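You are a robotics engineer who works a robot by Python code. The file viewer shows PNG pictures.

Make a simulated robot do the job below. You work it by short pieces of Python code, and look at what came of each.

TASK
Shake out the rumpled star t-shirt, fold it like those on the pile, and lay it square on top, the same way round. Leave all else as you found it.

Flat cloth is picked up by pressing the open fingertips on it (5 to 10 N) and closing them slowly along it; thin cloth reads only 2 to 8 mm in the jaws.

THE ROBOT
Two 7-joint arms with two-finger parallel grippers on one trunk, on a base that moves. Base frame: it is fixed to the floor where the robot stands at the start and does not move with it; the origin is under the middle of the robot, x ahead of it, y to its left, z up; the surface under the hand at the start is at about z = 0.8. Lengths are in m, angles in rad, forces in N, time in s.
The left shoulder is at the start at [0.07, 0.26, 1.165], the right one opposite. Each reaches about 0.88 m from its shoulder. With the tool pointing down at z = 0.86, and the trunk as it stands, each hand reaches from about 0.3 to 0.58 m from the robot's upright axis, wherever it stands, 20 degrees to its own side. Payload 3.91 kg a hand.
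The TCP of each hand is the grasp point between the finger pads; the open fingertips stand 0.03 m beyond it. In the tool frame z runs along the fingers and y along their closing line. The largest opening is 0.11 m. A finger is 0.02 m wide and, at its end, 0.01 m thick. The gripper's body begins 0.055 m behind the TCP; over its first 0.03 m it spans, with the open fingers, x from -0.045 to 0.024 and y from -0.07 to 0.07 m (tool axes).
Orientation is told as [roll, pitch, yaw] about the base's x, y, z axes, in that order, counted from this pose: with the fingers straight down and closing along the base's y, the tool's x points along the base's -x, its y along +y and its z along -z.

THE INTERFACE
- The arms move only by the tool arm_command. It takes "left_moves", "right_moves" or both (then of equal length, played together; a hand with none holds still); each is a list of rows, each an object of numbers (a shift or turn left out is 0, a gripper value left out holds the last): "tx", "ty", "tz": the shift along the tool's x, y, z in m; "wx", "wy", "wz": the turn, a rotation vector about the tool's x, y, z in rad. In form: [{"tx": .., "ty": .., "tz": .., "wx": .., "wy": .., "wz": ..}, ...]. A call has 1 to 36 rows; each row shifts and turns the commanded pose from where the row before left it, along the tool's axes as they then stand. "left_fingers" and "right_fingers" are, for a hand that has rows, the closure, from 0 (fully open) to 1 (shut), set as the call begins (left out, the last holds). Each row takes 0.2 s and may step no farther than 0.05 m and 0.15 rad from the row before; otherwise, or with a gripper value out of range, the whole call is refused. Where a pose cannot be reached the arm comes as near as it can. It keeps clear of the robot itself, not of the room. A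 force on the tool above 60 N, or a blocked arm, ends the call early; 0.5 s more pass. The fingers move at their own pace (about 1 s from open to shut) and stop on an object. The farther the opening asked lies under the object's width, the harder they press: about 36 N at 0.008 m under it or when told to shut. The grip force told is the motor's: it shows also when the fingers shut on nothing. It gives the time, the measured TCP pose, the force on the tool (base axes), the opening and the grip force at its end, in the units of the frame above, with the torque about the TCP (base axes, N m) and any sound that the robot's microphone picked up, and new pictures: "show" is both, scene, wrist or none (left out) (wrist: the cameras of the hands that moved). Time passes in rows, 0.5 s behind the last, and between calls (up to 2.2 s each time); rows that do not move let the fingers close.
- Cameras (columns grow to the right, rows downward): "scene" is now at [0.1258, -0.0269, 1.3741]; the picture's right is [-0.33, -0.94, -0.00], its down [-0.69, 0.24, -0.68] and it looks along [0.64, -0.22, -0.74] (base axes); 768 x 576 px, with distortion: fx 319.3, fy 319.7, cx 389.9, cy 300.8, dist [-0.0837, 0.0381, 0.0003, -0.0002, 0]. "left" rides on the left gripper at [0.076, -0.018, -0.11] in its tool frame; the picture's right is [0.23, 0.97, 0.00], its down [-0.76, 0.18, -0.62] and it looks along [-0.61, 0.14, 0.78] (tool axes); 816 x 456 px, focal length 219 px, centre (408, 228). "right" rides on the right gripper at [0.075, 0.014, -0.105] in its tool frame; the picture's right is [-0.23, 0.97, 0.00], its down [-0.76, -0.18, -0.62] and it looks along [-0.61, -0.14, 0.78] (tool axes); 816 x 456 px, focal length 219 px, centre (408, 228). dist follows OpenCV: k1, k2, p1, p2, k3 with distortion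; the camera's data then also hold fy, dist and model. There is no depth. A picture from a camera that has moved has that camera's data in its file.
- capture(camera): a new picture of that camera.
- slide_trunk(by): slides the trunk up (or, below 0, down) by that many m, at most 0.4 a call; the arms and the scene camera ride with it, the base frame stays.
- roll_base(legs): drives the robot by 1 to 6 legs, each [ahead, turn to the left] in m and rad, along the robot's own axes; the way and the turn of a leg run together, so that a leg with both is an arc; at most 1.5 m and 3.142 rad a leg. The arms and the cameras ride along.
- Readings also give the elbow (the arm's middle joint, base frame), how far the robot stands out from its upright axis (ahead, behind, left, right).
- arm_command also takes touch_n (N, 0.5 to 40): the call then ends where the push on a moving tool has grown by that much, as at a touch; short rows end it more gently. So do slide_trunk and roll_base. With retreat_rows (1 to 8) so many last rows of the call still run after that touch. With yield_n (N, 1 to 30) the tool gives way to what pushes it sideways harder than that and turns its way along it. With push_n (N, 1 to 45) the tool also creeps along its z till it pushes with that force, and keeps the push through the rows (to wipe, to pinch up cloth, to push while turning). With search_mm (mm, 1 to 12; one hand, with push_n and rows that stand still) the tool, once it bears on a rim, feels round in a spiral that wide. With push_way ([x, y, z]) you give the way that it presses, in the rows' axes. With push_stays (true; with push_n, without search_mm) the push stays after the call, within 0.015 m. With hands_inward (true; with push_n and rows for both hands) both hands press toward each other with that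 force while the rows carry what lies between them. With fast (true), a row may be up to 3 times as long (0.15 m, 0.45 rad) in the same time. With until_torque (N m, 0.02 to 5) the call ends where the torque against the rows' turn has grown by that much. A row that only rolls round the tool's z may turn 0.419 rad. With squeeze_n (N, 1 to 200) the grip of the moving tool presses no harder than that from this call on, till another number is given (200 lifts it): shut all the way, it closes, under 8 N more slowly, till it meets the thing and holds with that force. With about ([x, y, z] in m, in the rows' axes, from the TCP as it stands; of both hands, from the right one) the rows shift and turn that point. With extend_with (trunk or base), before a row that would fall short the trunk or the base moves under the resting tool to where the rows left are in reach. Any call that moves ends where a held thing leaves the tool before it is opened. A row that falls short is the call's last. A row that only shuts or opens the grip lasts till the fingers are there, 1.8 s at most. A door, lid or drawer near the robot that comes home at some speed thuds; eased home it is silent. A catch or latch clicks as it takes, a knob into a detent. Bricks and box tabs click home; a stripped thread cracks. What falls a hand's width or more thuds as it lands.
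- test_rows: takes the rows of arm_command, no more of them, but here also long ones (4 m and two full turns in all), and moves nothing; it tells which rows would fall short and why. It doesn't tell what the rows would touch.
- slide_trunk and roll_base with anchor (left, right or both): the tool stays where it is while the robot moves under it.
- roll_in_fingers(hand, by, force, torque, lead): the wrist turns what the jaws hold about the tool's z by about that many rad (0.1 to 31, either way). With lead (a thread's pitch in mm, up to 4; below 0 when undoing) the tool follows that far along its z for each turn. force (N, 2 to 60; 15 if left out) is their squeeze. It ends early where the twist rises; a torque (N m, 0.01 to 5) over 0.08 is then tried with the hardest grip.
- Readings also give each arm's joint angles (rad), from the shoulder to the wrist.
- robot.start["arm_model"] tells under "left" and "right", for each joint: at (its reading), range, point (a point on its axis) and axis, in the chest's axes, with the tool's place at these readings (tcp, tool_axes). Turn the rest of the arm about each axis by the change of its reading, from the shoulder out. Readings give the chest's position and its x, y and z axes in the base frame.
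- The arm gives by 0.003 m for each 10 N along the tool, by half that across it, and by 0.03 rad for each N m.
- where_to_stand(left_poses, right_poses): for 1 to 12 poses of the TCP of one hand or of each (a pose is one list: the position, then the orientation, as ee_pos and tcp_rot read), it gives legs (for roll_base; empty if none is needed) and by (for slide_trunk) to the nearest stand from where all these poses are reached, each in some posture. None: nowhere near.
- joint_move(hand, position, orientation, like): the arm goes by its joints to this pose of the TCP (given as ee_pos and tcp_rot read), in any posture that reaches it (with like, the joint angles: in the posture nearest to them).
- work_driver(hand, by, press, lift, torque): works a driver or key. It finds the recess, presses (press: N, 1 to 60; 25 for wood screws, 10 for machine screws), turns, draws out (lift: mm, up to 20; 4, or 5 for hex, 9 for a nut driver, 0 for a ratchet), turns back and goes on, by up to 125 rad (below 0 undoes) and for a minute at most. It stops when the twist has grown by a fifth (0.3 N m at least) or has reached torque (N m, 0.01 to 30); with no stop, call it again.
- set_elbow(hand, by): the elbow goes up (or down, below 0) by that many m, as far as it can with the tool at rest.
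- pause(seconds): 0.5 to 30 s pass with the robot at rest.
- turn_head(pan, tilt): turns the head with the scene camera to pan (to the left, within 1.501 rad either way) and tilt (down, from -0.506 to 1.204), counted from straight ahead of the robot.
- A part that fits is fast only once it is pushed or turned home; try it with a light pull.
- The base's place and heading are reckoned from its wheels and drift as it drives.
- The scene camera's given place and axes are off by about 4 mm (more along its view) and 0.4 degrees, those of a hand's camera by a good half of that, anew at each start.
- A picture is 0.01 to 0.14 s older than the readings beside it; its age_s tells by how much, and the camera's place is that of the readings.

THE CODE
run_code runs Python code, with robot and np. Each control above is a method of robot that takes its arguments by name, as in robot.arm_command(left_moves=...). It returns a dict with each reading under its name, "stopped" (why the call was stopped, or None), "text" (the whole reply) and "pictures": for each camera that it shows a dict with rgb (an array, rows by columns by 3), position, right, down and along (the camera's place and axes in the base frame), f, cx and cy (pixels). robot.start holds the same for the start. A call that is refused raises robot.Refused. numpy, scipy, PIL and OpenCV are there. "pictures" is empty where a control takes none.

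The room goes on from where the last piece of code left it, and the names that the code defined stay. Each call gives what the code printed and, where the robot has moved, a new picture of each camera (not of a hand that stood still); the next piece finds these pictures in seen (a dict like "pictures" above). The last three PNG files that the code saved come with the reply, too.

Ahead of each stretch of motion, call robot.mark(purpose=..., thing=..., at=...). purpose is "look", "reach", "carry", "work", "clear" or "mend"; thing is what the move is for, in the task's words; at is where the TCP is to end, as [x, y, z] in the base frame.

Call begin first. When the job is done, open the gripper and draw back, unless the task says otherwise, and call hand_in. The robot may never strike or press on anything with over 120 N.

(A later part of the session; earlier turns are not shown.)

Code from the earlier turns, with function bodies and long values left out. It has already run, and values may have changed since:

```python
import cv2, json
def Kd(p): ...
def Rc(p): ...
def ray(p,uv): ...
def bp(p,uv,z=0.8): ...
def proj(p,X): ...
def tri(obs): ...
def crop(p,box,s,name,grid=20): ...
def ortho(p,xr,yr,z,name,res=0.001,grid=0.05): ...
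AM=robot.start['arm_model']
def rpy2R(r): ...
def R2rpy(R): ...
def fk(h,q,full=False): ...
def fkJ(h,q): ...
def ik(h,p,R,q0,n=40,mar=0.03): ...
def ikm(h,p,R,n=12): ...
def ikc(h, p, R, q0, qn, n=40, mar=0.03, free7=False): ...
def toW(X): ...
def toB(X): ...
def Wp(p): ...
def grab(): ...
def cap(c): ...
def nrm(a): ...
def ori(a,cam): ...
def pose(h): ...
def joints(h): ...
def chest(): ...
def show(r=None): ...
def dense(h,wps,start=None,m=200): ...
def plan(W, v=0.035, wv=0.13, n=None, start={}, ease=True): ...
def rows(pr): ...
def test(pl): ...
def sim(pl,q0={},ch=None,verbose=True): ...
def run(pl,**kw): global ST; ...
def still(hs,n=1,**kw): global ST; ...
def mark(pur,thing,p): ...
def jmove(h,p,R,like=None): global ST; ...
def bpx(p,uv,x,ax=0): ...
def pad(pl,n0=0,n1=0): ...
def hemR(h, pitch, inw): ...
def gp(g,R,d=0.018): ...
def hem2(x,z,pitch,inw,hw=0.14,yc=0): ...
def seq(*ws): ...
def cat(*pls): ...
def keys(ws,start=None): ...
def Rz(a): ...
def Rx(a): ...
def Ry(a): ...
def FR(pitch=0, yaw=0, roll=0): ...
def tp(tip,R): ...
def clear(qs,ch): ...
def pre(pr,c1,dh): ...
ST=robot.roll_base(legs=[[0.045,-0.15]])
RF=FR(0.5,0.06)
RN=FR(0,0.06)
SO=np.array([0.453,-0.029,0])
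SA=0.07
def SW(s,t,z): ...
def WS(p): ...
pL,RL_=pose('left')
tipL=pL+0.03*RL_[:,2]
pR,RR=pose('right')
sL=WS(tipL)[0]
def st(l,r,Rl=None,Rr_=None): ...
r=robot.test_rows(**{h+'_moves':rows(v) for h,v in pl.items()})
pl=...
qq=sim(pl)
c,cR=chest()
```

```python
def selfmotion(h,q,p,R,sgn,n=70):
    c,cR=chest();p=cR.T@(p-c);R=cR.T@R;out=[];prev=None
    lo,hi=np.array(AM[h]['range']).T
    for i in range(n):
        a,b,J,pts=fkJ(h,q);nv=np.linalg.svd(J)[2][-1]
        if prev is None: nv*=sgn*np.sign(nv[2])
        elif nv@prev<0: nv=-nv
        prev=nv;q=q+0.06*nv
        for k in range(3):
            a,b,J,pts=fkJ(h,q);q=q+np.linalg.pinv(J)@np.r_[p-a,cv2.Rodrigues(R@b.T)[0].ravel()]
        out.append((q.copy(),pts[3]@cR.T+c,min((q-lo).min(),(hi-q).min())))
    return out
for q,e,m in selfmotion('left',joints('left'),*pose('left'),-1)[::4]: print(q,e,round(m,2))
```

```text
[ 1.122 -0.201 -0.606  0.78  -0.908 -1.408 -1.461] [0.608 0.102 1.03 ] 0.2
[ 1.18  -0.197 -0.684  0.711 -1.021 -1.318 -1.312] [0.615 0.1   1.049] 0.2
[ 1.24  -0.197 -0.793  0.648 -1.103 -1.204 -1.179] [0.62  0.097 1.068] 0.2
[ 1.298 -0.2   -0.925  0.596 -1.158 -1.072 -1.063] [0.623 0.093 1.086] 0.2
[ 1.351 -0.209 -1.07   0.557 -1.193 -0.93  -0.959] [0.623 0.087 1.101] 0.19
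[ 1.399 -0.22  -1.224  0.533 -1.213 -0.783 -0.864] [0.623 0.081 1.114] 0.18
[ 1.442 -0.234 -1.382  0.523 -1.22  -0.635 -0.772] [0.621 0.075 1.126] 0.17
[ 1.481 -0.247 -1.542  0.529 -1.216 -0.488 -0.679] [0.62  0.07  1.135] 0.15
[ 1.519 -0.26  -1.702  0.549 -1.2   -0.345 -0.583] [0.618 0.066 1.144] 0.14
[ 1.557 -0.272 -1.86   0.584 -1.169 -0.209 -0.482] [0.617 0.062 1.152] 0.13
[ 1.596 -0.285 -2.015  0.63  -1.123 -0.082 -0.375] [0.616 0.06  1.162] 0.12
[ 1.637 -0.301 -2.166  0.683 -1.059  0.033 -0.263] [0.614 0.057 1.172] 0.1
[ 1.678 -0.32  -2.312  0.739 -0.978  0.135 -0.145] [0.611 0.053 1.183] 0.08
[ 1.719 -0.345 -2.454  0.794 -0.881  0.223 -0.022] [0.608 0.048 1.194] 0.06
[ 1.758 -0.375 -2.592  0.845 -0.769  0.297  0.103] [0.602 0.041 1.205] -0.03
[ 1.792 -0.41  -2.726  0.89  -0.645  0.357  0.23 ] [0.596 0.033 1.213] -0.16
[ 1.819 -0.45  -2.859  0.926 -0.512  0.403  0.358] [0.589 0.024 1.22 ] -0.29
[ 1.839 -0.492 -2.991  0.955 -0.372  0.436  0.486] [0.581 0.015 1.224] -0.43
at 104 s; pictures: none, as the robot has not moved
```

```python
def spheres(h,q):
    p,R,J,pts=fkJ(h,q);S_=[]
    for a,b,r0,r1 in [(pts[1],pts[3],.062,.062),(pts[3],pts[4],.06,.045),(pts[4],pts[5],.05,.05),(pts[5],p-0.10*R[:,2],.045,.045)]:
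        for t in np.linspace(0,1,8): S_.append(np.r_[a+(b-a)*t,r0+(r1-r0)*t])
    for d,r in [((0,.04,-.08),.04),((0,-.04,-.08),.04),((.08,0,-.115),.03),((0,0,-.02),.02),((0,0,.015),.015)]: S_.append(np.r_[p+R@np.array(d),r])
    return np.array(S_)
def gapq(qs):
    a,b=spheres('left',qs['left']),spheres('right',qs['right'])
    return (np.linalg.norm(a[:,None,:3]-b[None,:,:3],axis=2)-a[:,None,3]-b[None,:,3]).min()
def simc(pl,q0={},ch=None):
    c,cR=ch or chest();q={h:q0.get(h,joints(h)) for h in ['left','right']};g=[];em=0
    for i in range(len(next(iter(pl.values()))[0])):
        for h,(pp,rr) in pl.items():
            q[h],e=ikc(h,cR.T@(pp[i]-c),cR.T@rr[i],q[h],q[h],n=14);em=max(em,e)
        g.append(gapq(q))
    print('err',round(em,4),'gap',np.array(g).round(2));return q
qup=[q for q,e,m in selfmotion('left',joints('left'),*pose('left'),-1)][40]
for q0 in [{}, {'left':qup}]:
  for ro,pi in [(0,0),(0.4,0),(0.6,0),(0.6,0.25)]:
    pl=plan(seq(st((sL,-0.08,0.858),(0.116,-0.07,0.95),None,FR(pi*.5,0.06,ro*.5)),st((sL,-0.052,0.84),(0.117,0.01,0.915),None,FR(pi*.9,0.06,ro*.9)),st((sL,-0.04,0.825),(0.117,0.058,0.835),None,FR(pi,0.06,ro))),v=0.022)
    print(len(q0),ro,pi,end=' ');simc(pl,q0)
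```

```text
0 0 0 err 0.0 gap [ 0.07  0.06  0.06  0.06  0.06  0.06  0.06  0.04  0.03  0.02  0.01 -0.   -0.01 -0.02 -0.02]
0 0.4 0 err 0.0 gap [0.07 0.07 0.06 0.06 0.06 0.06 0.06 0.06 0.05 0.05 0.04 0.03 0.02 0.02]
0 0.6 0 err 0.0 gap [0.07 0.07 0.07 0.07 0.06 0.06 0.06 0.06 0.05 0.05 0.05 0.05 0.04 0.04]
0 0.6 0.25 err 0.0 gap [0.07 0.07 0.07 0.08 0.08 0.09 0.09 0.09 0.08 0.07 0.07 0.06 0.05 0.05]
1 0 0 err 0.0 gap [0.04 0.04 0.04 0.04 0.04 0.03 0.03 0.03 0.03 0.03 0.03 0.04 0.04 0.04 0.04]
1 0.4 0 err 0.0 gap [0.04 0.05 0.05 0.05 0.05 0.05 0.05 0.05 0.05 0.05 0.06 0.06 0.06 0.07]
1 0.6 0 err 0.0 gap [0.04 0.05 0.05 0.05 0.05 0.05 0.05 0.05 0.05 0.05 0.06 0.06 0.06 0.07]
1 0.6 0.25 err 0.0 gap [0.04 0.05 0.06 0.06 0.07 0.08 0.08 0.08 0.09 0.09 0.09 0.09 0.1  0.1 ]
at 104 s; pictures: none, as the robot has not moved
```

```python
ro,pi=0.6,0.28
pl=plan(seq(st((sL,-0.08,0.858),(0.116,-0.07,0.95),None,FR(pi*.5,0.06,ro*.5)),st((sL,-0.052,0.84),(0.117,0.01,0.915),None,FR(pi*.9,0.06,ro*.9)),st((sL,-0.038,0.823),(0.117,0.06,0.828),None,FR(pi,0.06,ro))),v=0.02)
simc(pl)
r=robot.test_rows(**{h+'_moves':rows(v) for h,v in pl.items()});print(r['text'],len(pl['left'][0]))
if 'every row' in r['text']:
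    mark('work','fold the right side of the t-shirt in',pl['right'][0][-1])
    run(pl)
    C14={k:cap(k) for k in ['scene','left','right']}
    ortho(C14['scene'],(0.4,0.97),(-0.32,0.28),0.808,'a.png',res=0.0007)
    ortho(C14['left'],(0.6,0.96),(-0.2,0.22),0.808,'b.png',res=0.0005,grid=0.02)
```

```text
err 0.0 gap [0.07 0.07 0.07 0.08 0.08 0.09 0.09 0.09 0.09 0.08 0.08 0.07 0.06 0.06 0.05 0.05]
every row is in reach 16
t 107.3 stopped None
left [ 0.875 -0.038  0.85 ] z [ 0.477  0.033 -0.878] cam [0.877 0.049 0.479] F [ 0.041 -0.091  0.3  ] gap 0.0027 36.0 q [ 0.948 -0.07  -0.468  1.056 -1.077 -1.513 -1.438]
right [0.558 0.022 0.851] z [ 0.24   0.555 -0.796] cam [ 0.97  -0.097  0.225] F [-0.616 -0.825  0.5  ] gap 0.0029 34.1 q [ 1.435  0.145 -1.819  2.11  -0.792 -0.586  0.007]
chest [ 0.176 -0.003  1.167]
["left joints allow a turn about the tool's z of: [3.142, -4.363]", "right joints allow a turn about the tool's z of: [2.967, -3.142]"]
at 107 s; pictures: scene, right, left, a.png, b.png
```

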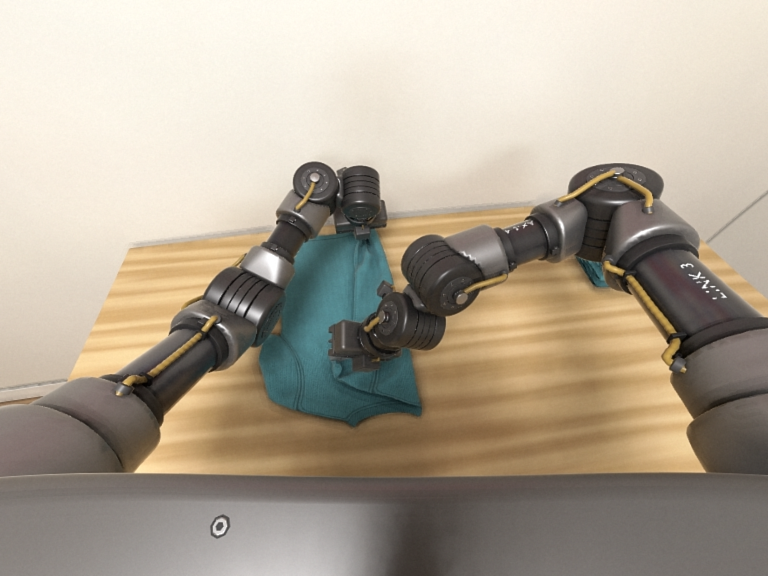

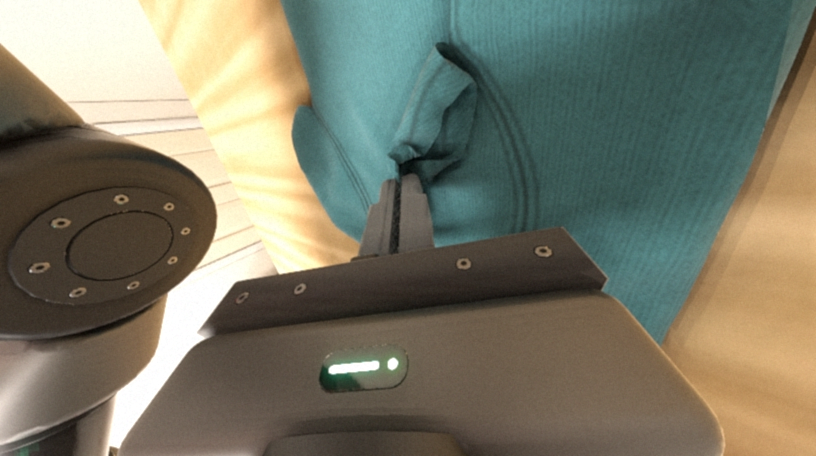

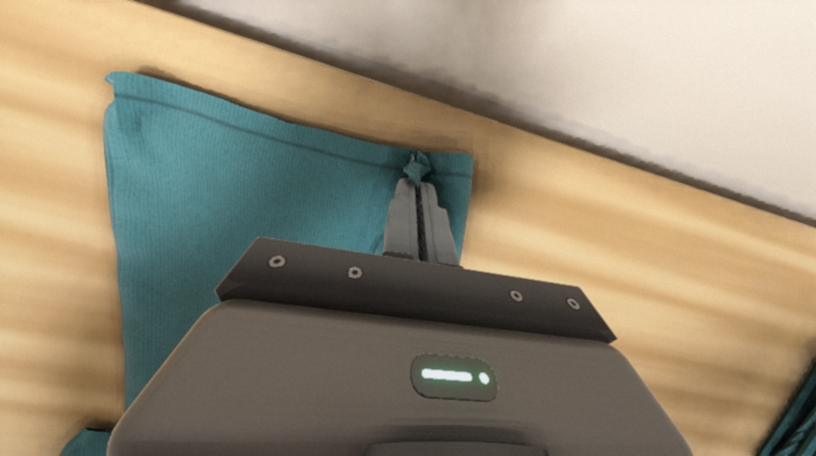

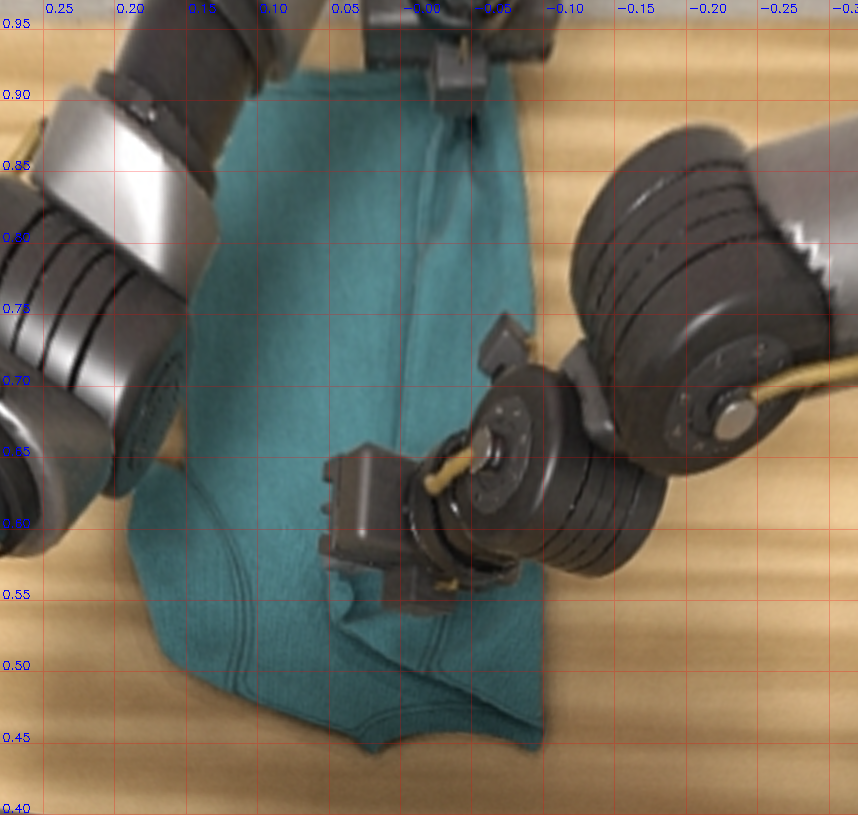

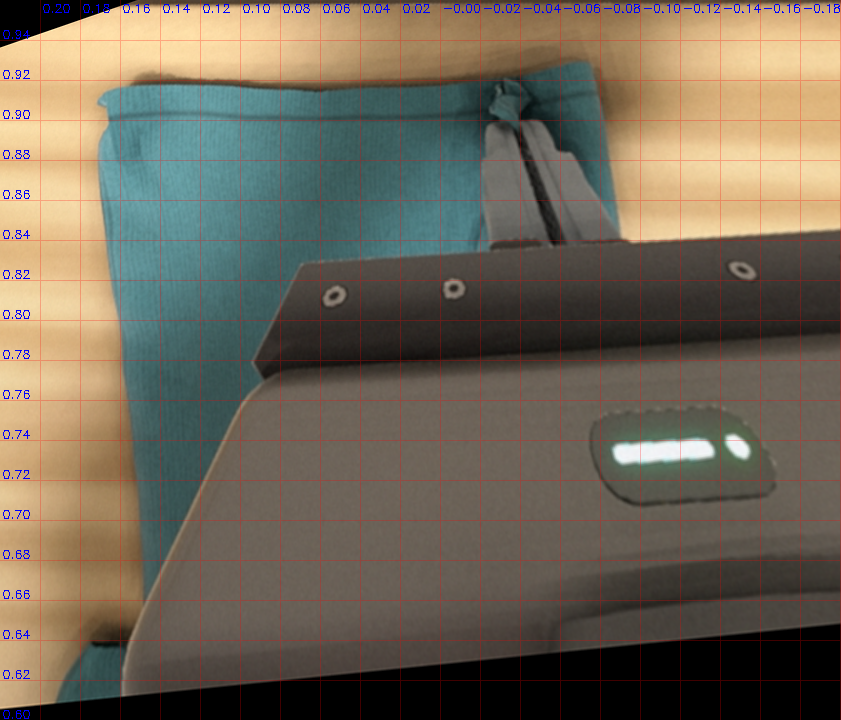

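```python
def FRr(k): return FR(0.28*k,0.06,0.6*k)
pl=plan(seq(st((sL,-0.06,0.845),(0.116,0.005,0.893),None,FRr(.85)),st((sL,-0.09,0.85),(0.113,-0.06,0.915),None,FRr(.6)),st((sL,-0.113,0.835),(0.11,-0.122,0.895),None,FRr(.45)),
            st((sL,-0.088,0.837),(0.108,-0.05,0.882),None,FRr(.6)),st((sL,-0.064,0.82),(0.108,0.011,0.826),None,FRr(.75))),v=0.02)
simc(pl)
r=robot.test_rows(**{h+'_moves':rows(v) for h,v in pl.items()});print(r['text'],len(pl['left'][0]))
if 'every row' in r['text']:
    mark('mend','fold the right side of the t-shirt in',pl['right'][0][-1])
    run(pl)
    C14={k:cap(k) for k in ['scene','left','right']}
    ortho(C14['scene'],(0.4,0.97),(-0.32,0.28),0.808,'a.png',res=0.0007)
    ortho(C14['left'],(0.6,0.96),(-0.2,0.22),0.808,'b.png',res=0.0005,grid=0.02)
    ortho(C14['right'],(0.45,0.8),(-0.2,0.22),0.808,'c.png',res=0.0005,grid=0.02)
```

```text
err 0.0 gap [0.06 0.06 0.06 0.06 0.07 0.08 0.08 0.09 0.09 0.09 0.09 0.09 0.09 0.09 0.09 0.09 0.09 0.09 0.09 0.08 0.08]
every row is in reach 21
t 111.6 stopped None
left [ 0.878 -0.063  0.846] z [ 0.482  0.026 -0.876] cam [0.874 0.053 0.483] F [-0.132  0.05   0.5  ] gap 0.0027 35.5 q [ 0.995 -0.094 -0.555  0.983 -1.009 -1.452 -1.426]
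right [ 0.554 -0.024  0.853] z [ 0.184  0.436 -0.881] cam [ 0.981 -0.028  0.191] F [-0.616 -0.825  0.4  ] gap 0.0029 34.0 q [ 1.546  0.168 -1.841  2.159 -0.923 -0.45   0.106]
chest [ 0.176 -0.003  1.162]
["left joints allow a turn about the tool's z of: [3.142, -4.363]", "right joints allow a turn about the tool's z of: [2.967, -3.142]"]
at 112 s; pictures: scene, right, left, a.png, b.png, c.png
```

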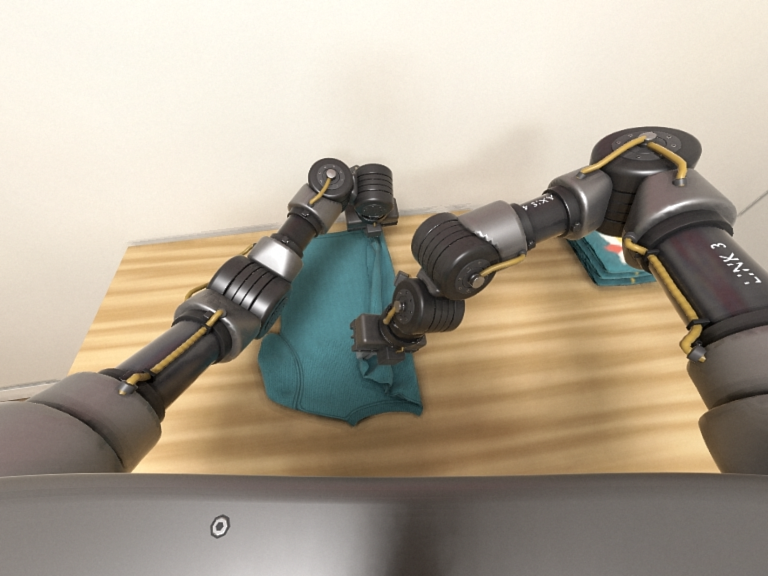

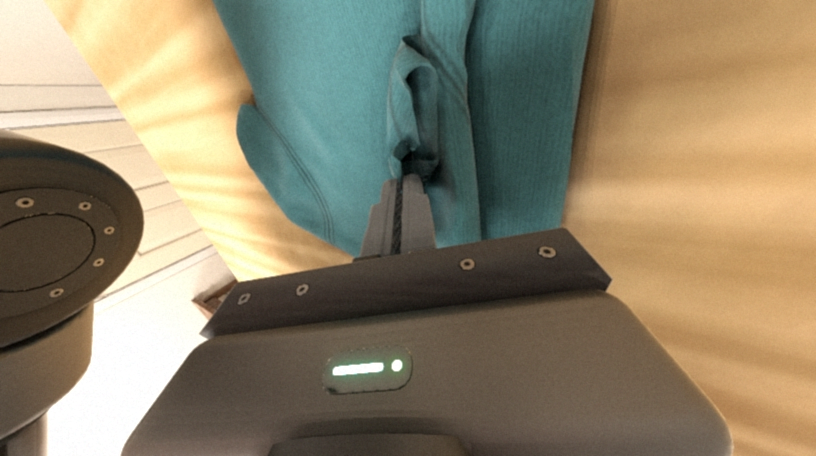

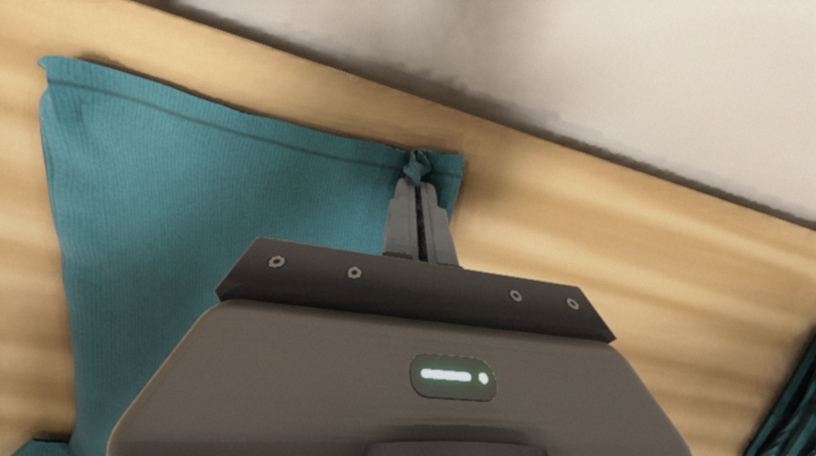

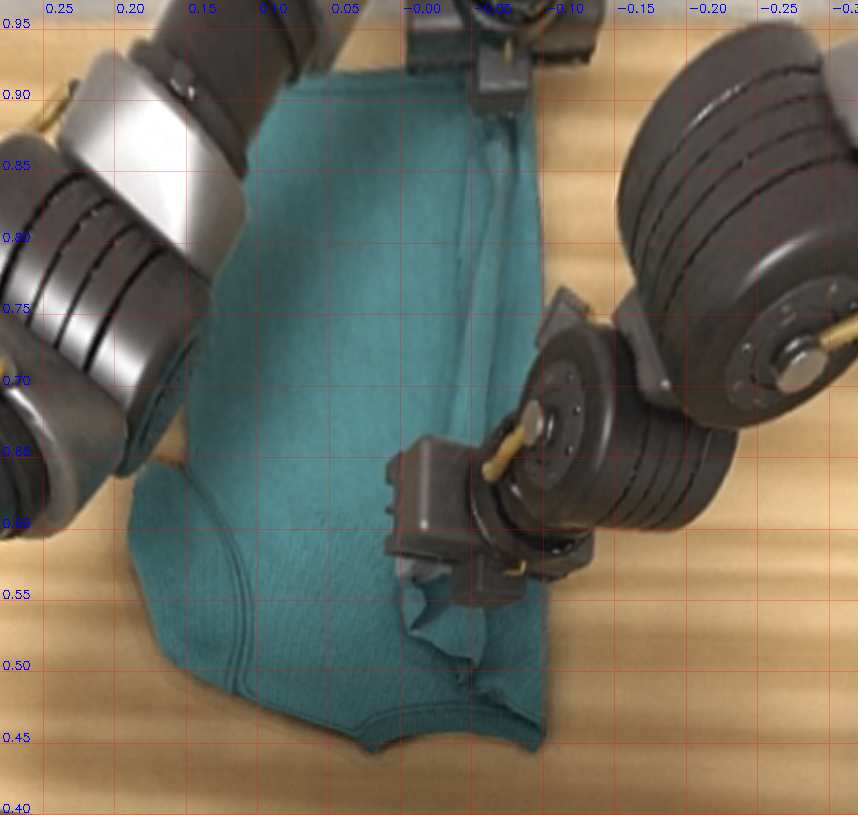

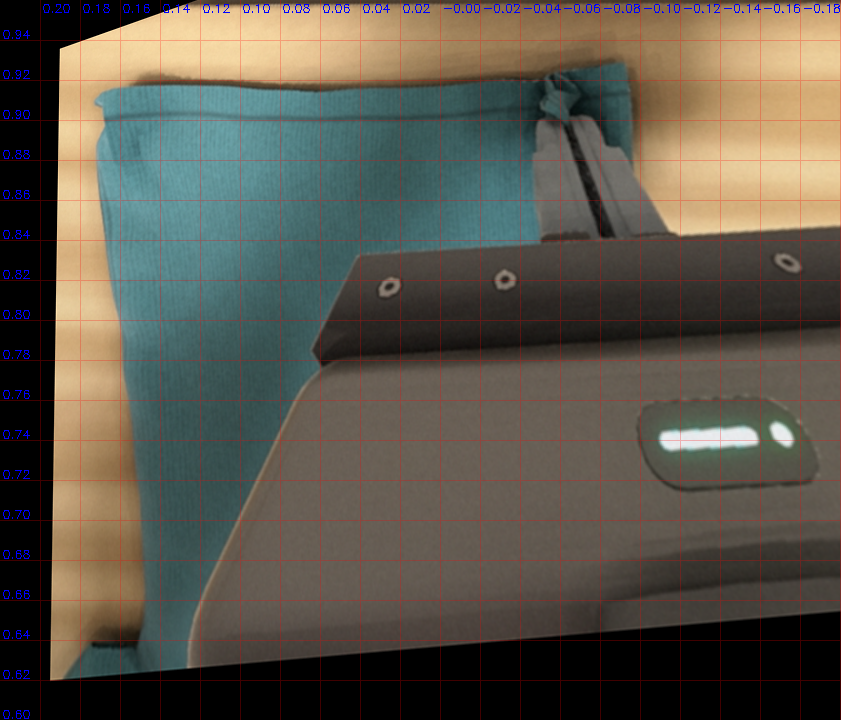

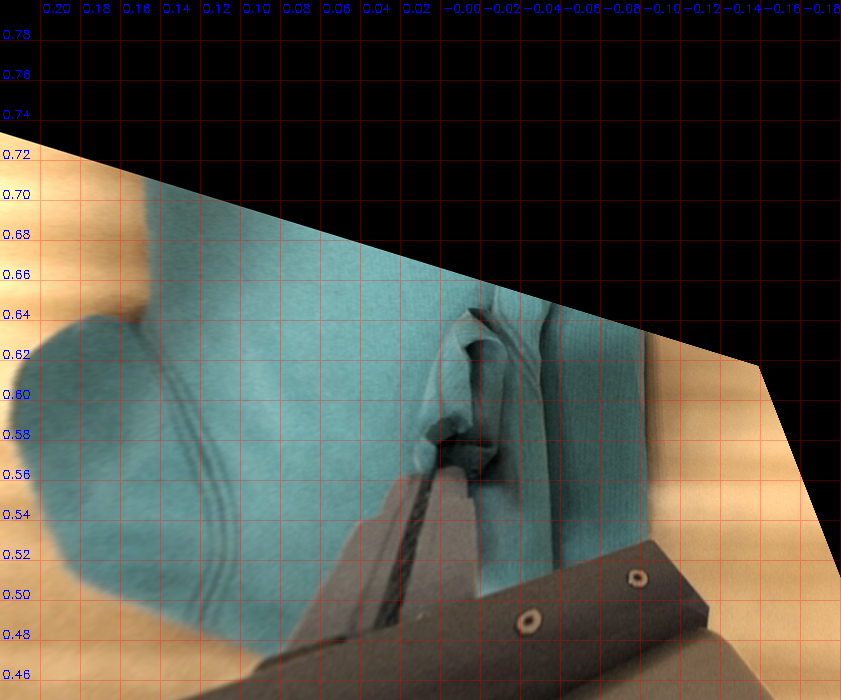

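```python
def sw(l,r,Rl=None,Rr_=None): return {'left':tp(l,RF if Rl is None else Rl),'right':tp(r,RN if Rr_ is None else Rr_)}
pl=plan(seq(sw((0.892,-0.068,0.845),(0.56,-0.02,0.905),None,FRr(.6)),sw((0.894,-0.095,0.857),(0.562,-0.105,0.946),None,FRr(.35)),sw((0.897,-0.13,0.842),(0.563,-0.198,0.912),None,FRr(.1)),
            sw((0.898,-0.148,0.821),(0.563,-0.258,0.823),None,FRr(0))),v=0.025)
simc(pl)
r=robot.test_rows(**{h+'_moves':rows(v) for h,v in pl.items()});print(r['text'],len(pl['left'][0]))
if 'every row' in r['text']:
    mark('mend','open the flap of the t-shirt to refold it',pl['right'][0][-1])
    run(pl)
    C14={k:cap(k) for k in ['scene','left','right']}
    ortho(C14['scene'],(0.4,0.97),(-0.32,0.28),0.805,'a.png',res=0.0007)
    ortho(C14['right'],(0.42,0.72),(-0.3,0.2),0.805,'c.png',res=0.0005,grid=0.02)
```

```text
err 0.0 gap [0.08 0.08 0.07 0.07 0.06 0.07 0.08 0.09 0.09 0.09 0.09 0.09 0.09 0.09 0.09 0.1  0.1  0.11]
every row is in reach 18
t 115.7 stopped None
left [ 0.884 -0.149  0.847] z [ 0.479  0.029 -0.877] cam [0.876 0.052 0.48 ] F [0.091 0.041 0.   ] gap 0.0027 35.7 q [ 1.168 -0.279 -0.756  0.574 -0.693 -1.248 -1.552]
right [ 0.563 -0.257  0.852] z [-0.     0.007 -1.   ] cam [0.998 0.055 0.   ] F [0.101 0.264 0.1  ] gap 0.0029 34.8 q [ 1.721  0.496 -1.977  2.169 -1.213 -0.073 -0.141]
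chest [ 0.176 -0.003  1.161]
["left joints allow a turn about the tool's z of: [1.745, -2.094]", "right joints allow a turn about the tool's z of: [3.142, -2.793]"]
at 116 s; pictures: scene, right, left, a.png, c.png
```

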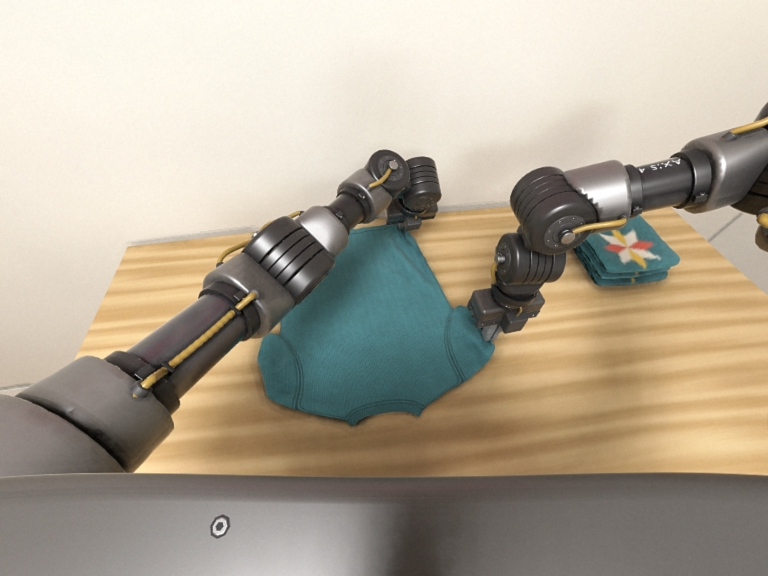

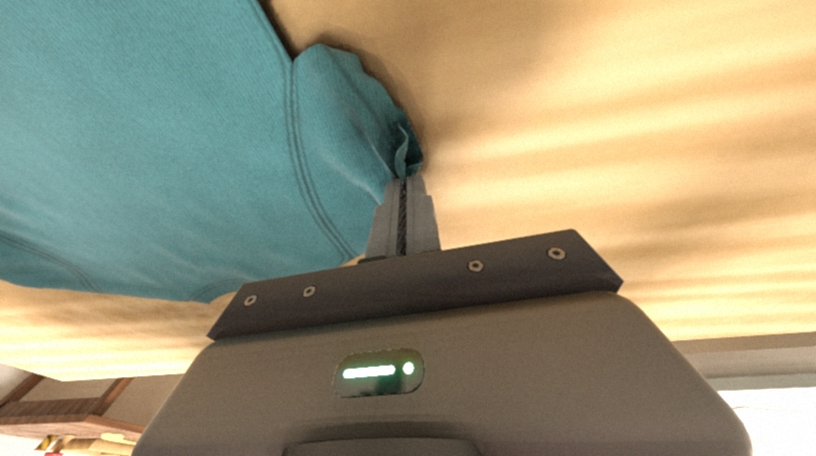

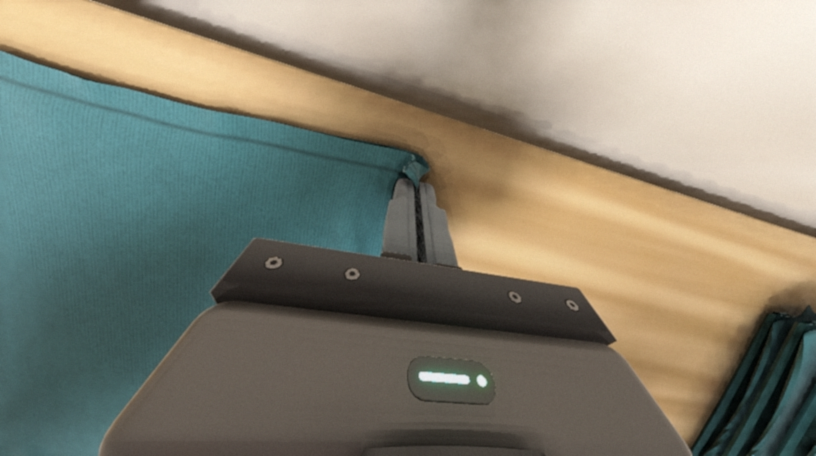

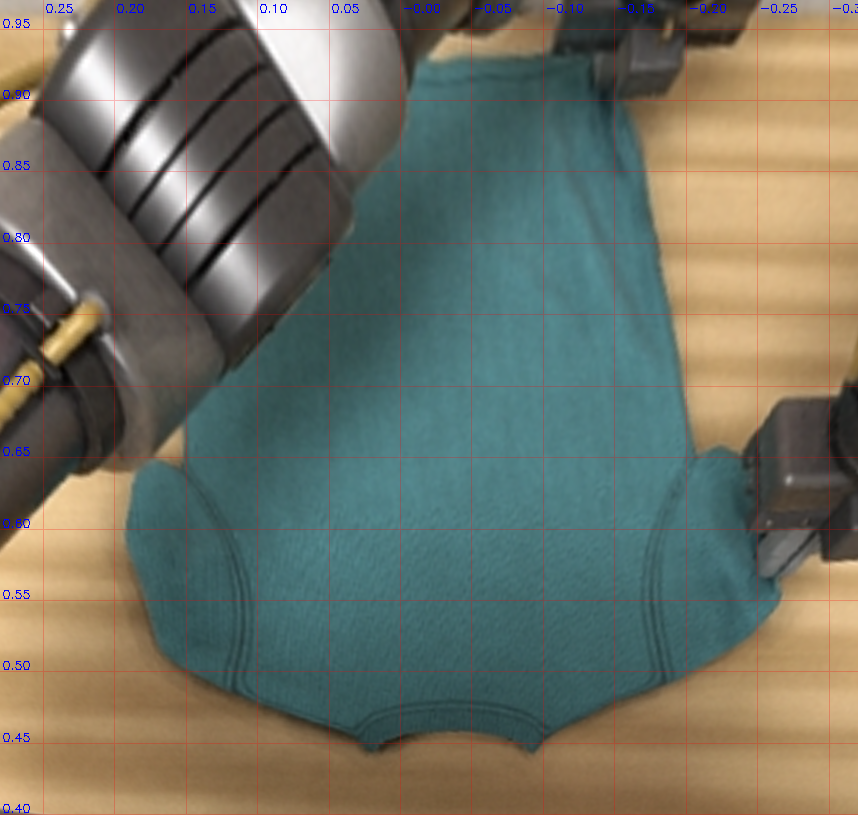

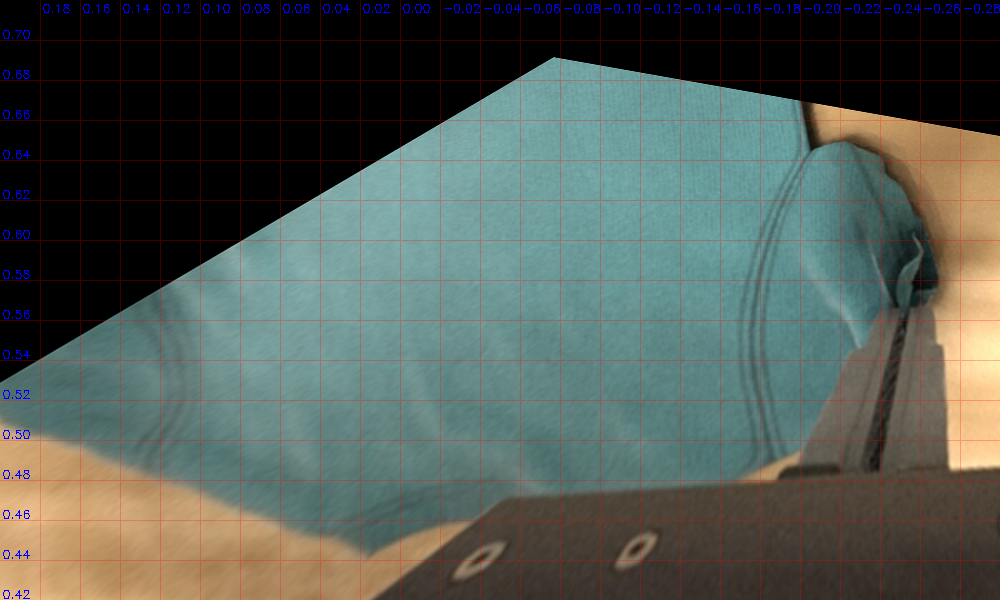

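```python
pl=plan(seq(sw((0.897,-0.132,0.838),(0.56,-0.212,0.872),None,FRr(.1)),sw((0.895,-0.10,0.845),(0.556,-0.135,0.895),None,FRr(.3)),sw((0.893,-0.076,0.836),(0.552,-0.055,0.87),None,FRr(.55)),
            sw((0.892,-0.059,0.82),(0.549,0.0,0.826),None,FRr(.7))),v=0.02)
simc(pl)
r=robot.test_rows(**{h+'_moves':rows(v) for h,v in pl.items()});print(r['text'],len(pl['left'][0]))
if 'every row' in r['text']:
    mark('work','fold the right side of the t-shirt in',pl['right'][0][-1])
    run(pl)
    C14={k:cap(k) for k in ['scene','left','right']}
    ortho(C14['scene'],(0.4,0.97),(-0.32,0.28),0.808,'a.png',res=0.0007)
    ortho(C14['left'],(0.6,0.96),(-0.2,0.22),0.808,'b.png',res=0.0005,grid=0.02)
    ortho(C14['right'],(0.45,0.8),(-0.2,0.22),0.808,'c.png',res=0.0005,grid=0.02)
```

```text
err 0.0 gap [0.11 0.1  0.1  0.1  0.09 0.09 0.09 0.09 0.09 0.09 0.09 0.1  0.09 0.09 0.08 0.08 0.07]
every row is in reach 17
t 119.4 stopped None
left [ 0.877 -0.059  0.847] z [ 0.473  0.031 -0.88 ] cam [0.879 0.058 0.474] F [-0.009 -0.223  0.4  ] gap 0.0027 36.2 q [ 1.002 -0.096 -0.539  0.97  -1.052 -1.463 -1.391]
right [ 0.543 -0.012  0.853] z [ 0.169  0.41  -0.896] cam [ 0.984 -0.019  0.177] F [-0.506 -0.337 -0.1  ] gap 0.0029 34.3 q [ 1.546  0.106 -1.822  2.161 -0.991 -0.445  0.188]
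chest [ 0.176 -0.003  1.161]
["left joints allow a turn about the tool's z of: [3.142, -4.363]", "right joints allow a turn about the tool's z of: [2.793, -3.142]"]
at 120 s; pictures: scene, right, left, a.png, b.png, c.png
```

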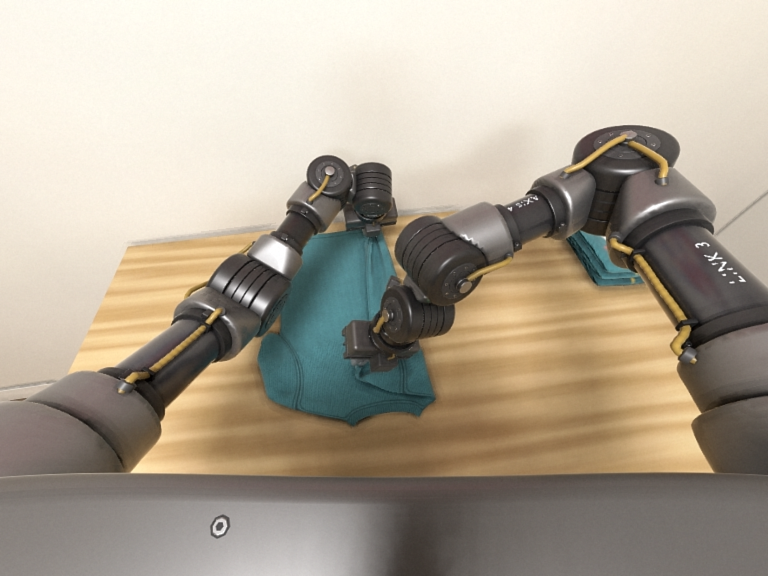

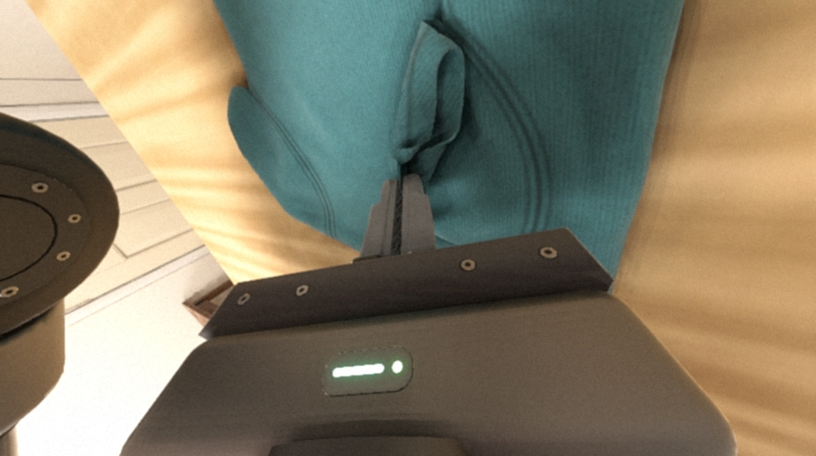

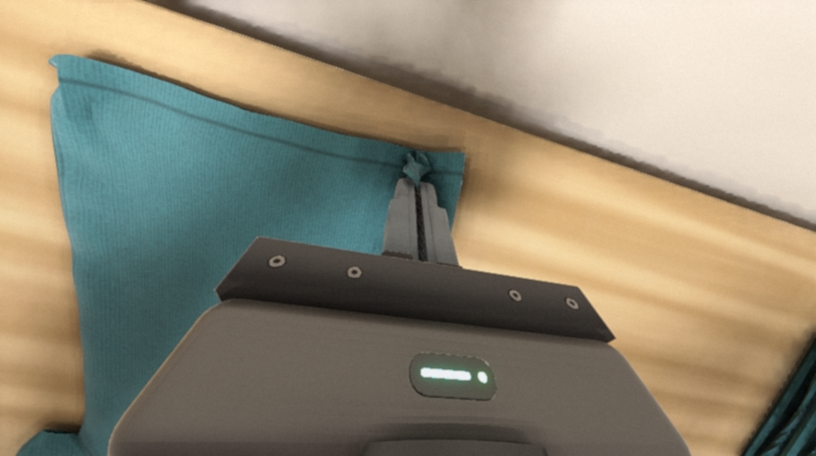

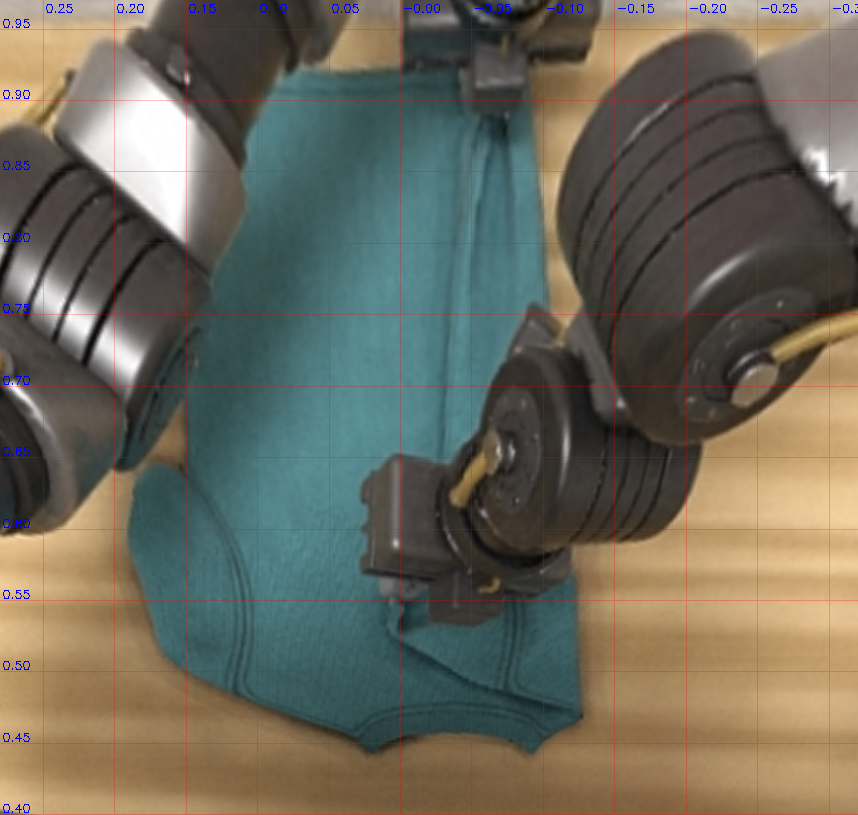

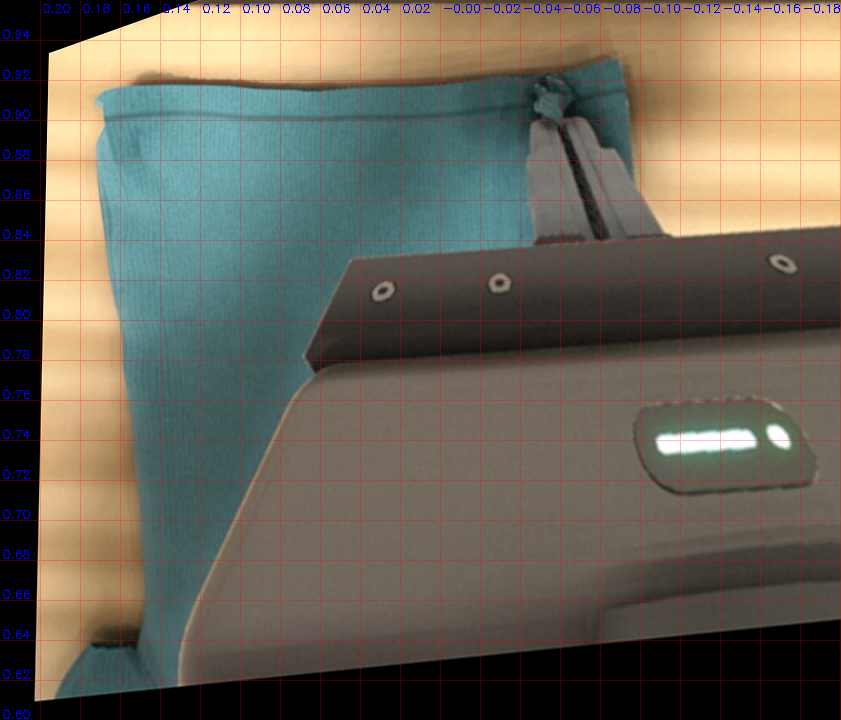

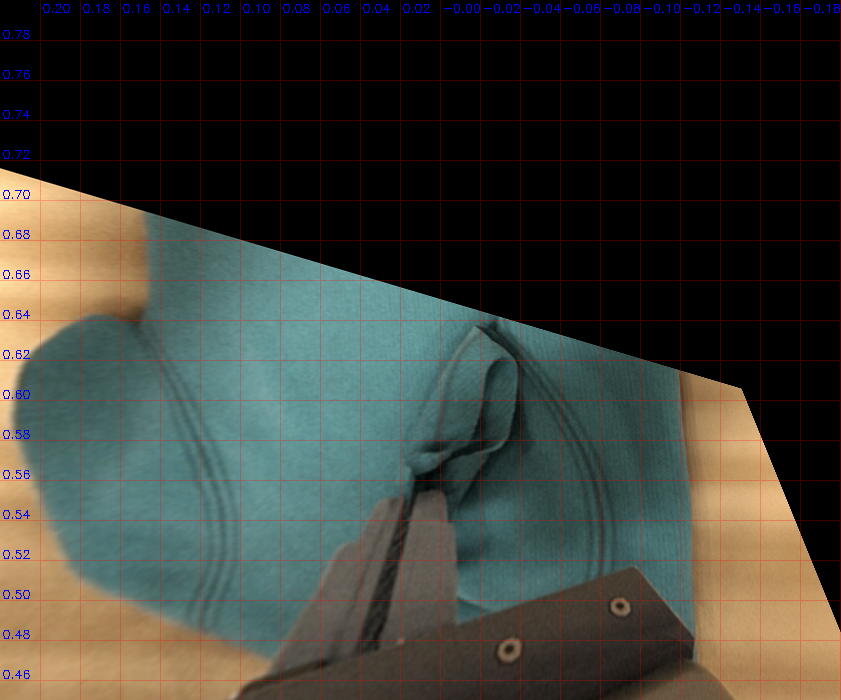

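```python
def pre2(pr,leg):
    c,cR=chest();h0=np.arctan2(cR[1,0],cR[0,0]);c0=np.array([c[0],c[1],0]);d,dh=leg
    c1=c0+Rz(h0+dh/2)@np.array([d,0,0])
    return (c0+Rz(-dh)@(pr[0]-c1),Rz(-dh)@pr[1])
leg=(0.02,0.37)
RF=FR(0.5,0.08);RN=FR(0,0.08)
hv={'right':pre2(tp((0.88,0.15,0.89),RF),leg),'left':pre2(tp((0.535,0.165,0.89),RN),leg)}
print(hv['right'][0],hv['left'][0])
p1=plan(seq(sw((0.892,-0.035,0.821),(0.556,0.025,0.828),None,FRr(.7)),sw((0.892,-0.008,0.826),(0.568,0.05,0.833),None,FRr(.7))),v=0.012,ease=False)
e1={h:(p1[h][0][-1],p1[h][1][-1]) for h in p1}
p2=plan(seq(sw((0.87,0.03,0.88),(0.565,0.045,0.885),None,FRr(.6)),
    {'left':tp((0.76,0.14,0.93),FR(0.35,-0.1)),'right':tp((0.58,-0.15,0.92),FR(0.2,-0.1,0.1))},
    {'left':tp((0.62,0.12,0.92),FR(0.1,-0.25)),'right':tp((0.76,-0.19,0.91),FR(0.4,-0.25))},hv),v=0.038,start=e1)
pl=cat(p1,p2);simc(pl)
r=robot.test_rows(**{h+'_moves':rows(v) for h,v in pl.items()});print(r['text'],len(pl['left'][0]))
```

```text
[ 0.855 -0.104  0.916] [0.552 0.03  0.92 ]
err 0.1155 gap [0.07 0.06 0.06 0.05 0.04 0.03 0.02 0.01 0.02 0.05 0.1  0.14 0.18 0.2  0.19 0.17 0.2  0.19 0.19 0.2  0.2  0.18 0.15 0.15]
every row is in reach 24
at 120 s; pictures: scene
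```

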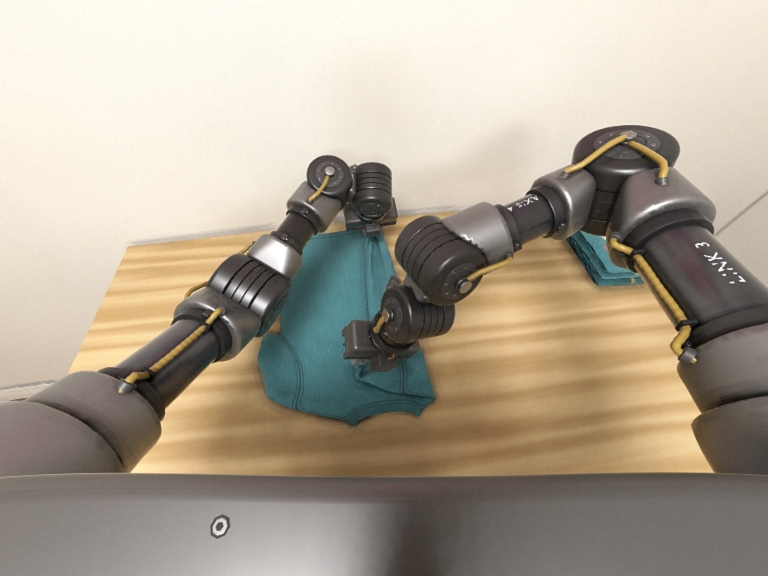

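```python
for tip,R in [((0.892,-0.008,0.826),RF),((0.89,0.0,0.88),RF),((0.89,0.03,0.88),FR(0.3,0.08)),((0.89,0.06,0.88),FR(0.2,0.08))]:
    p,R=tp(tip,R);c,cR=chest();q,e=ikc('left',cR.T@(p-c),cR.T@R,joints('left'),None,n=30)
    sm=selfmotion('left',q,p,R,-1,60);print(tip,round(e,4),q,[(round(x[1][2],2),round(x[2],2)) for x in sm[::6]])
```

```text
(0.892, -0.008, 0.826) 0.0 [ 0.88  -0.063 -0.337  1.165 -1.024 -1.609 -1.582] [(np.float64(0.95), np.float64(0.34)), (np.float64(0.97), np.float64(0.19)), (np.float64(0.99), np.float64(0.06)), (np.float64(1.02), np.float64(0.02)), (np.float64(1.05), np.float64(0.03)), (np.float64(1.08), np.float64(0.08)), (np.float64(1.11), np.float64(0.16)), (np.float64(1.14), np.float64(0.25)), (np.float64(1.17), np.float64(0.37)), (np.float64(1.2), np.float64(0.34))]
(0.89, 0.0, 0.88) 0.0 [ 0.863 -0.145 -0.165  1.302 -0.89  -1.803 -1.855] [(np.float64(0.94), np.float64(0.21)), (np.float64(0.93), np.float64(0.22)), (np.float64(0.93), np.float64(0.23)), (np.float64(0.93), np.float64(0.23)), (np.float64(0.93), np.float64(0.23)), (np.float64(0.94), np.float64(0.12)), (np.float64(0.95), np.float64(-0.08)), (np.float64(0.96), np.float64(-0.29)), (np.float64(0.97), np.float64(-0.5)), (np.float64(0.99), np.float64(-0.72))]
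(0.89, 0.03, 0.88) 0.0 [ 0.924 -0.199  0.078  1.185 -0.852 -1.938 -2.05 ] [(np.float64(0.96), np.float64(0.07)), (np.float64(0.95), np.float64(0.09)), (np.float64(0.95), np.float64(0.11)), (np.float64(0.94), np.float64(0.11)), (np.float64(0.95), np.float64(0.1)), (np.float64(0.96), np.float64(-0.04)), (np.float64(0.97), np.float64(-0.23)), (np.float64(0.98), np.float64(-0.43)), (np.float64(1.0), np.float64(-0.63)), (np.float64(1.02), np.float64(-0.83))]
(0.89, 0.06, 0.88) 0.0 [ 0.915 -0.148  0.016  1.215 -0.433 -1.977 -2.43 ] [(np.float64(0.96), np.float64(0.03)), (np.float64(0.95), np.float64(0.04)), (np.float64(0.95), np.float64(0.04)), (np.float64(0.96), np.float64(-0.02)), (np.float64(0.97), np.float64(-0.21)), (np.float64(0.98), np.float64(-0.41)), (np.float64(1.0), np.float64(-0.6)), (np.float64(1.02), np.float64(-0.8)), (np.float64(1.04), np.float64(-0.98)), (np.float64(1.06), np.float64(-1.18))]
at 120 s; pictures: none, as the robot has not moved
```

```python
mark('clear','right side of the t-shirt',pose('left')[0])
ST=robot.set_elbow(hand='left',by=0.22);show();print(toW(ST['left_elbow']))
p1=plan(seq(sw((0.892,-0.035,0.821),(0.556,0.025,0.828),None,FRr(.7)),sw((0.892,-0.008,0.826),(0.568,0.05,0.833),None,FRr(.7))),v=0.012,ease=False)
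e1={h:(p1[h][0][-1],p1[h][1][-1]) for h in p1}
p2=plan(seq(sw((0.87,0.03,0.88),(0.565,0.035,0.88),None,FRr(.7)),
    {'left':tp((0.76,0.14,0.93),FR(0.35,-0.1)),'right':tp((0.58,-0.15,0.92),FR(0.2,-0.1,0.1))},
    {'left':tp((0.62,0.12,0.92),FR(0.1,-0.25)),'right':tp((0.76,-0.19,0.91),FR(0.4,-0.25))},hv),v=0.038,start=e1)
pl=cat(p1,p2);simc(pl)
r=robot.test_rows(**{h+'_moves':rows(v) for h,v in pl.items()});print(r['text'],len(pl['left'][0]))
```

```text
t 122.4 stopped None
left [ 0.877 -0.06   0.847] z [ 0.476  0.029 -0.879] cam [0.877 0.057 0.477] F [ 0.041 -0.091  0.4  ] gap 0.0027 36.4 q [ 1.723 -0.18  -2.381  1.042 -0.864  0.024 -0.003]
right [ 0.543 -0.013  0.853] z [ 0.169  0.412 -0.895] cam [ 0.984 -0.019  0.177] F [-0.283 -0.346 -0.1  ] gap 0.0029 33.9 q [ 1.548  0.108 -1.827  2.161 -0.984 -0.445  0.183]
chest [ 0.176 -0.003  1.162]
[0.634 0.102 1.195]
err 0.0 gap [0.11 0.11 0.1  0.1  0.1  0.09 0.09 0.08 0.08 0.11 0.15 0.18 0.19 0.19 0.17 0.16 0.16 0.17 0.18 0.16 0.13 0.1  0.09]
every row is in reach 23
at 122 s; pictures: scene
```

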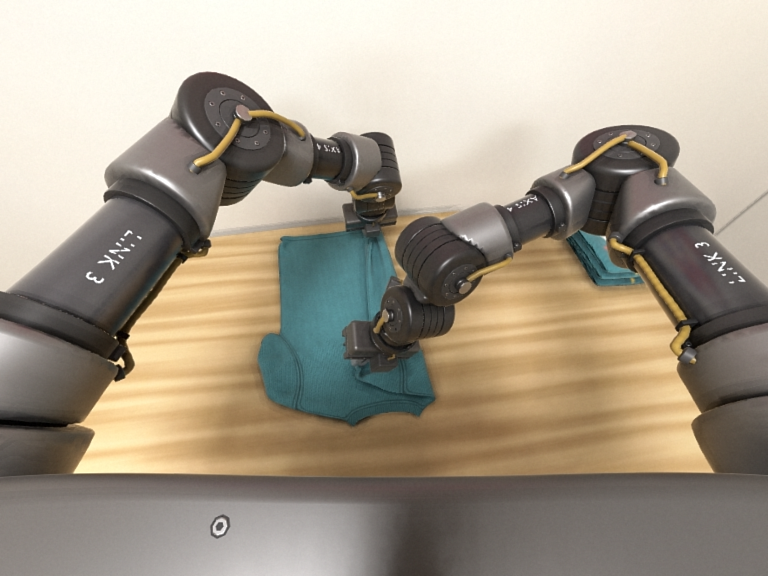

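```python
mark('reach','left side of the t-shirt',(0.535,0.165,0.92))
run(pad(pl,1,0),left_fingers=0.62,right_fingers=0.62)
ST=robot.roll_base(legs=[list(leg)]);show()
C15={k:cap(k) for k in ['scene','left','right']}
ortho(C15['scene'],(0.4,0.97),(-0.28,0.32),0.808,'a.png',res=0.0007)
ortho(C15['right'],(0.66,0.96),(-0.14,0.24),0.805,'b.png',res=0.0004,grid=0.02)
ortho(C15['left'],(0.42,0.70),(-0.14,0.24),0.81,'c.png',res=0.0004,grid=0.02)
```

```text
t 128.0 stopped None
left [0.552 0.031 0.92 ] z [ 0.001  0.004 -1.   ] cam [ 0.958 -0.286  0.   ] F [-0.123  0.274 -0.7  ] gap 0.0416 0.1 q [ 1.967  0.148 -1.972  2.285 -1.068  0.089  0.367]
right [ 0.855 -0.104  0.916] z [ 0.458 -0.139 -0.878] cam [ 0.841 -0.252  0.479] F [ 0.114 -0.497  1.   ] gap 0.042 0.0 q [ 1.756 -0.176 -2.056  1.025 -1.119 -0.07  -0.178]
chest [ 0.176 -0.003  1.162]
["left joints allow a turn about the tool's z of: [3.316, -2.618]", "right joints allow a turn about the tool's z of: [3.491, -3.142]"]
t 130.3 stopped None
left [0.535 0.165 0.92 ] z [-0.     0.004 -1.   ] cam [0.997 0.079 0.   ] F [-0.082  0.182 -0.7  ] gap 0.0416 0.0 q [ 1.965  0.15  -1.972  2.283 -1.068  0.087  0.363]
right [0.866 0.149 0.917] z [ 0.477  0.037 -0.878] cam [0.875 0.069 0.479] F [ 0.652 -0.475  0.6  ] gap 0.042 0.1 q [ 1.758 -0.176 -2.054  1.025 -1.119 -0.072 -0.18 ]
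chest [ 0.196 -0.002  1.162]
at 130 s; pictures: scene, right, left, a.png, b.png, c.png
```

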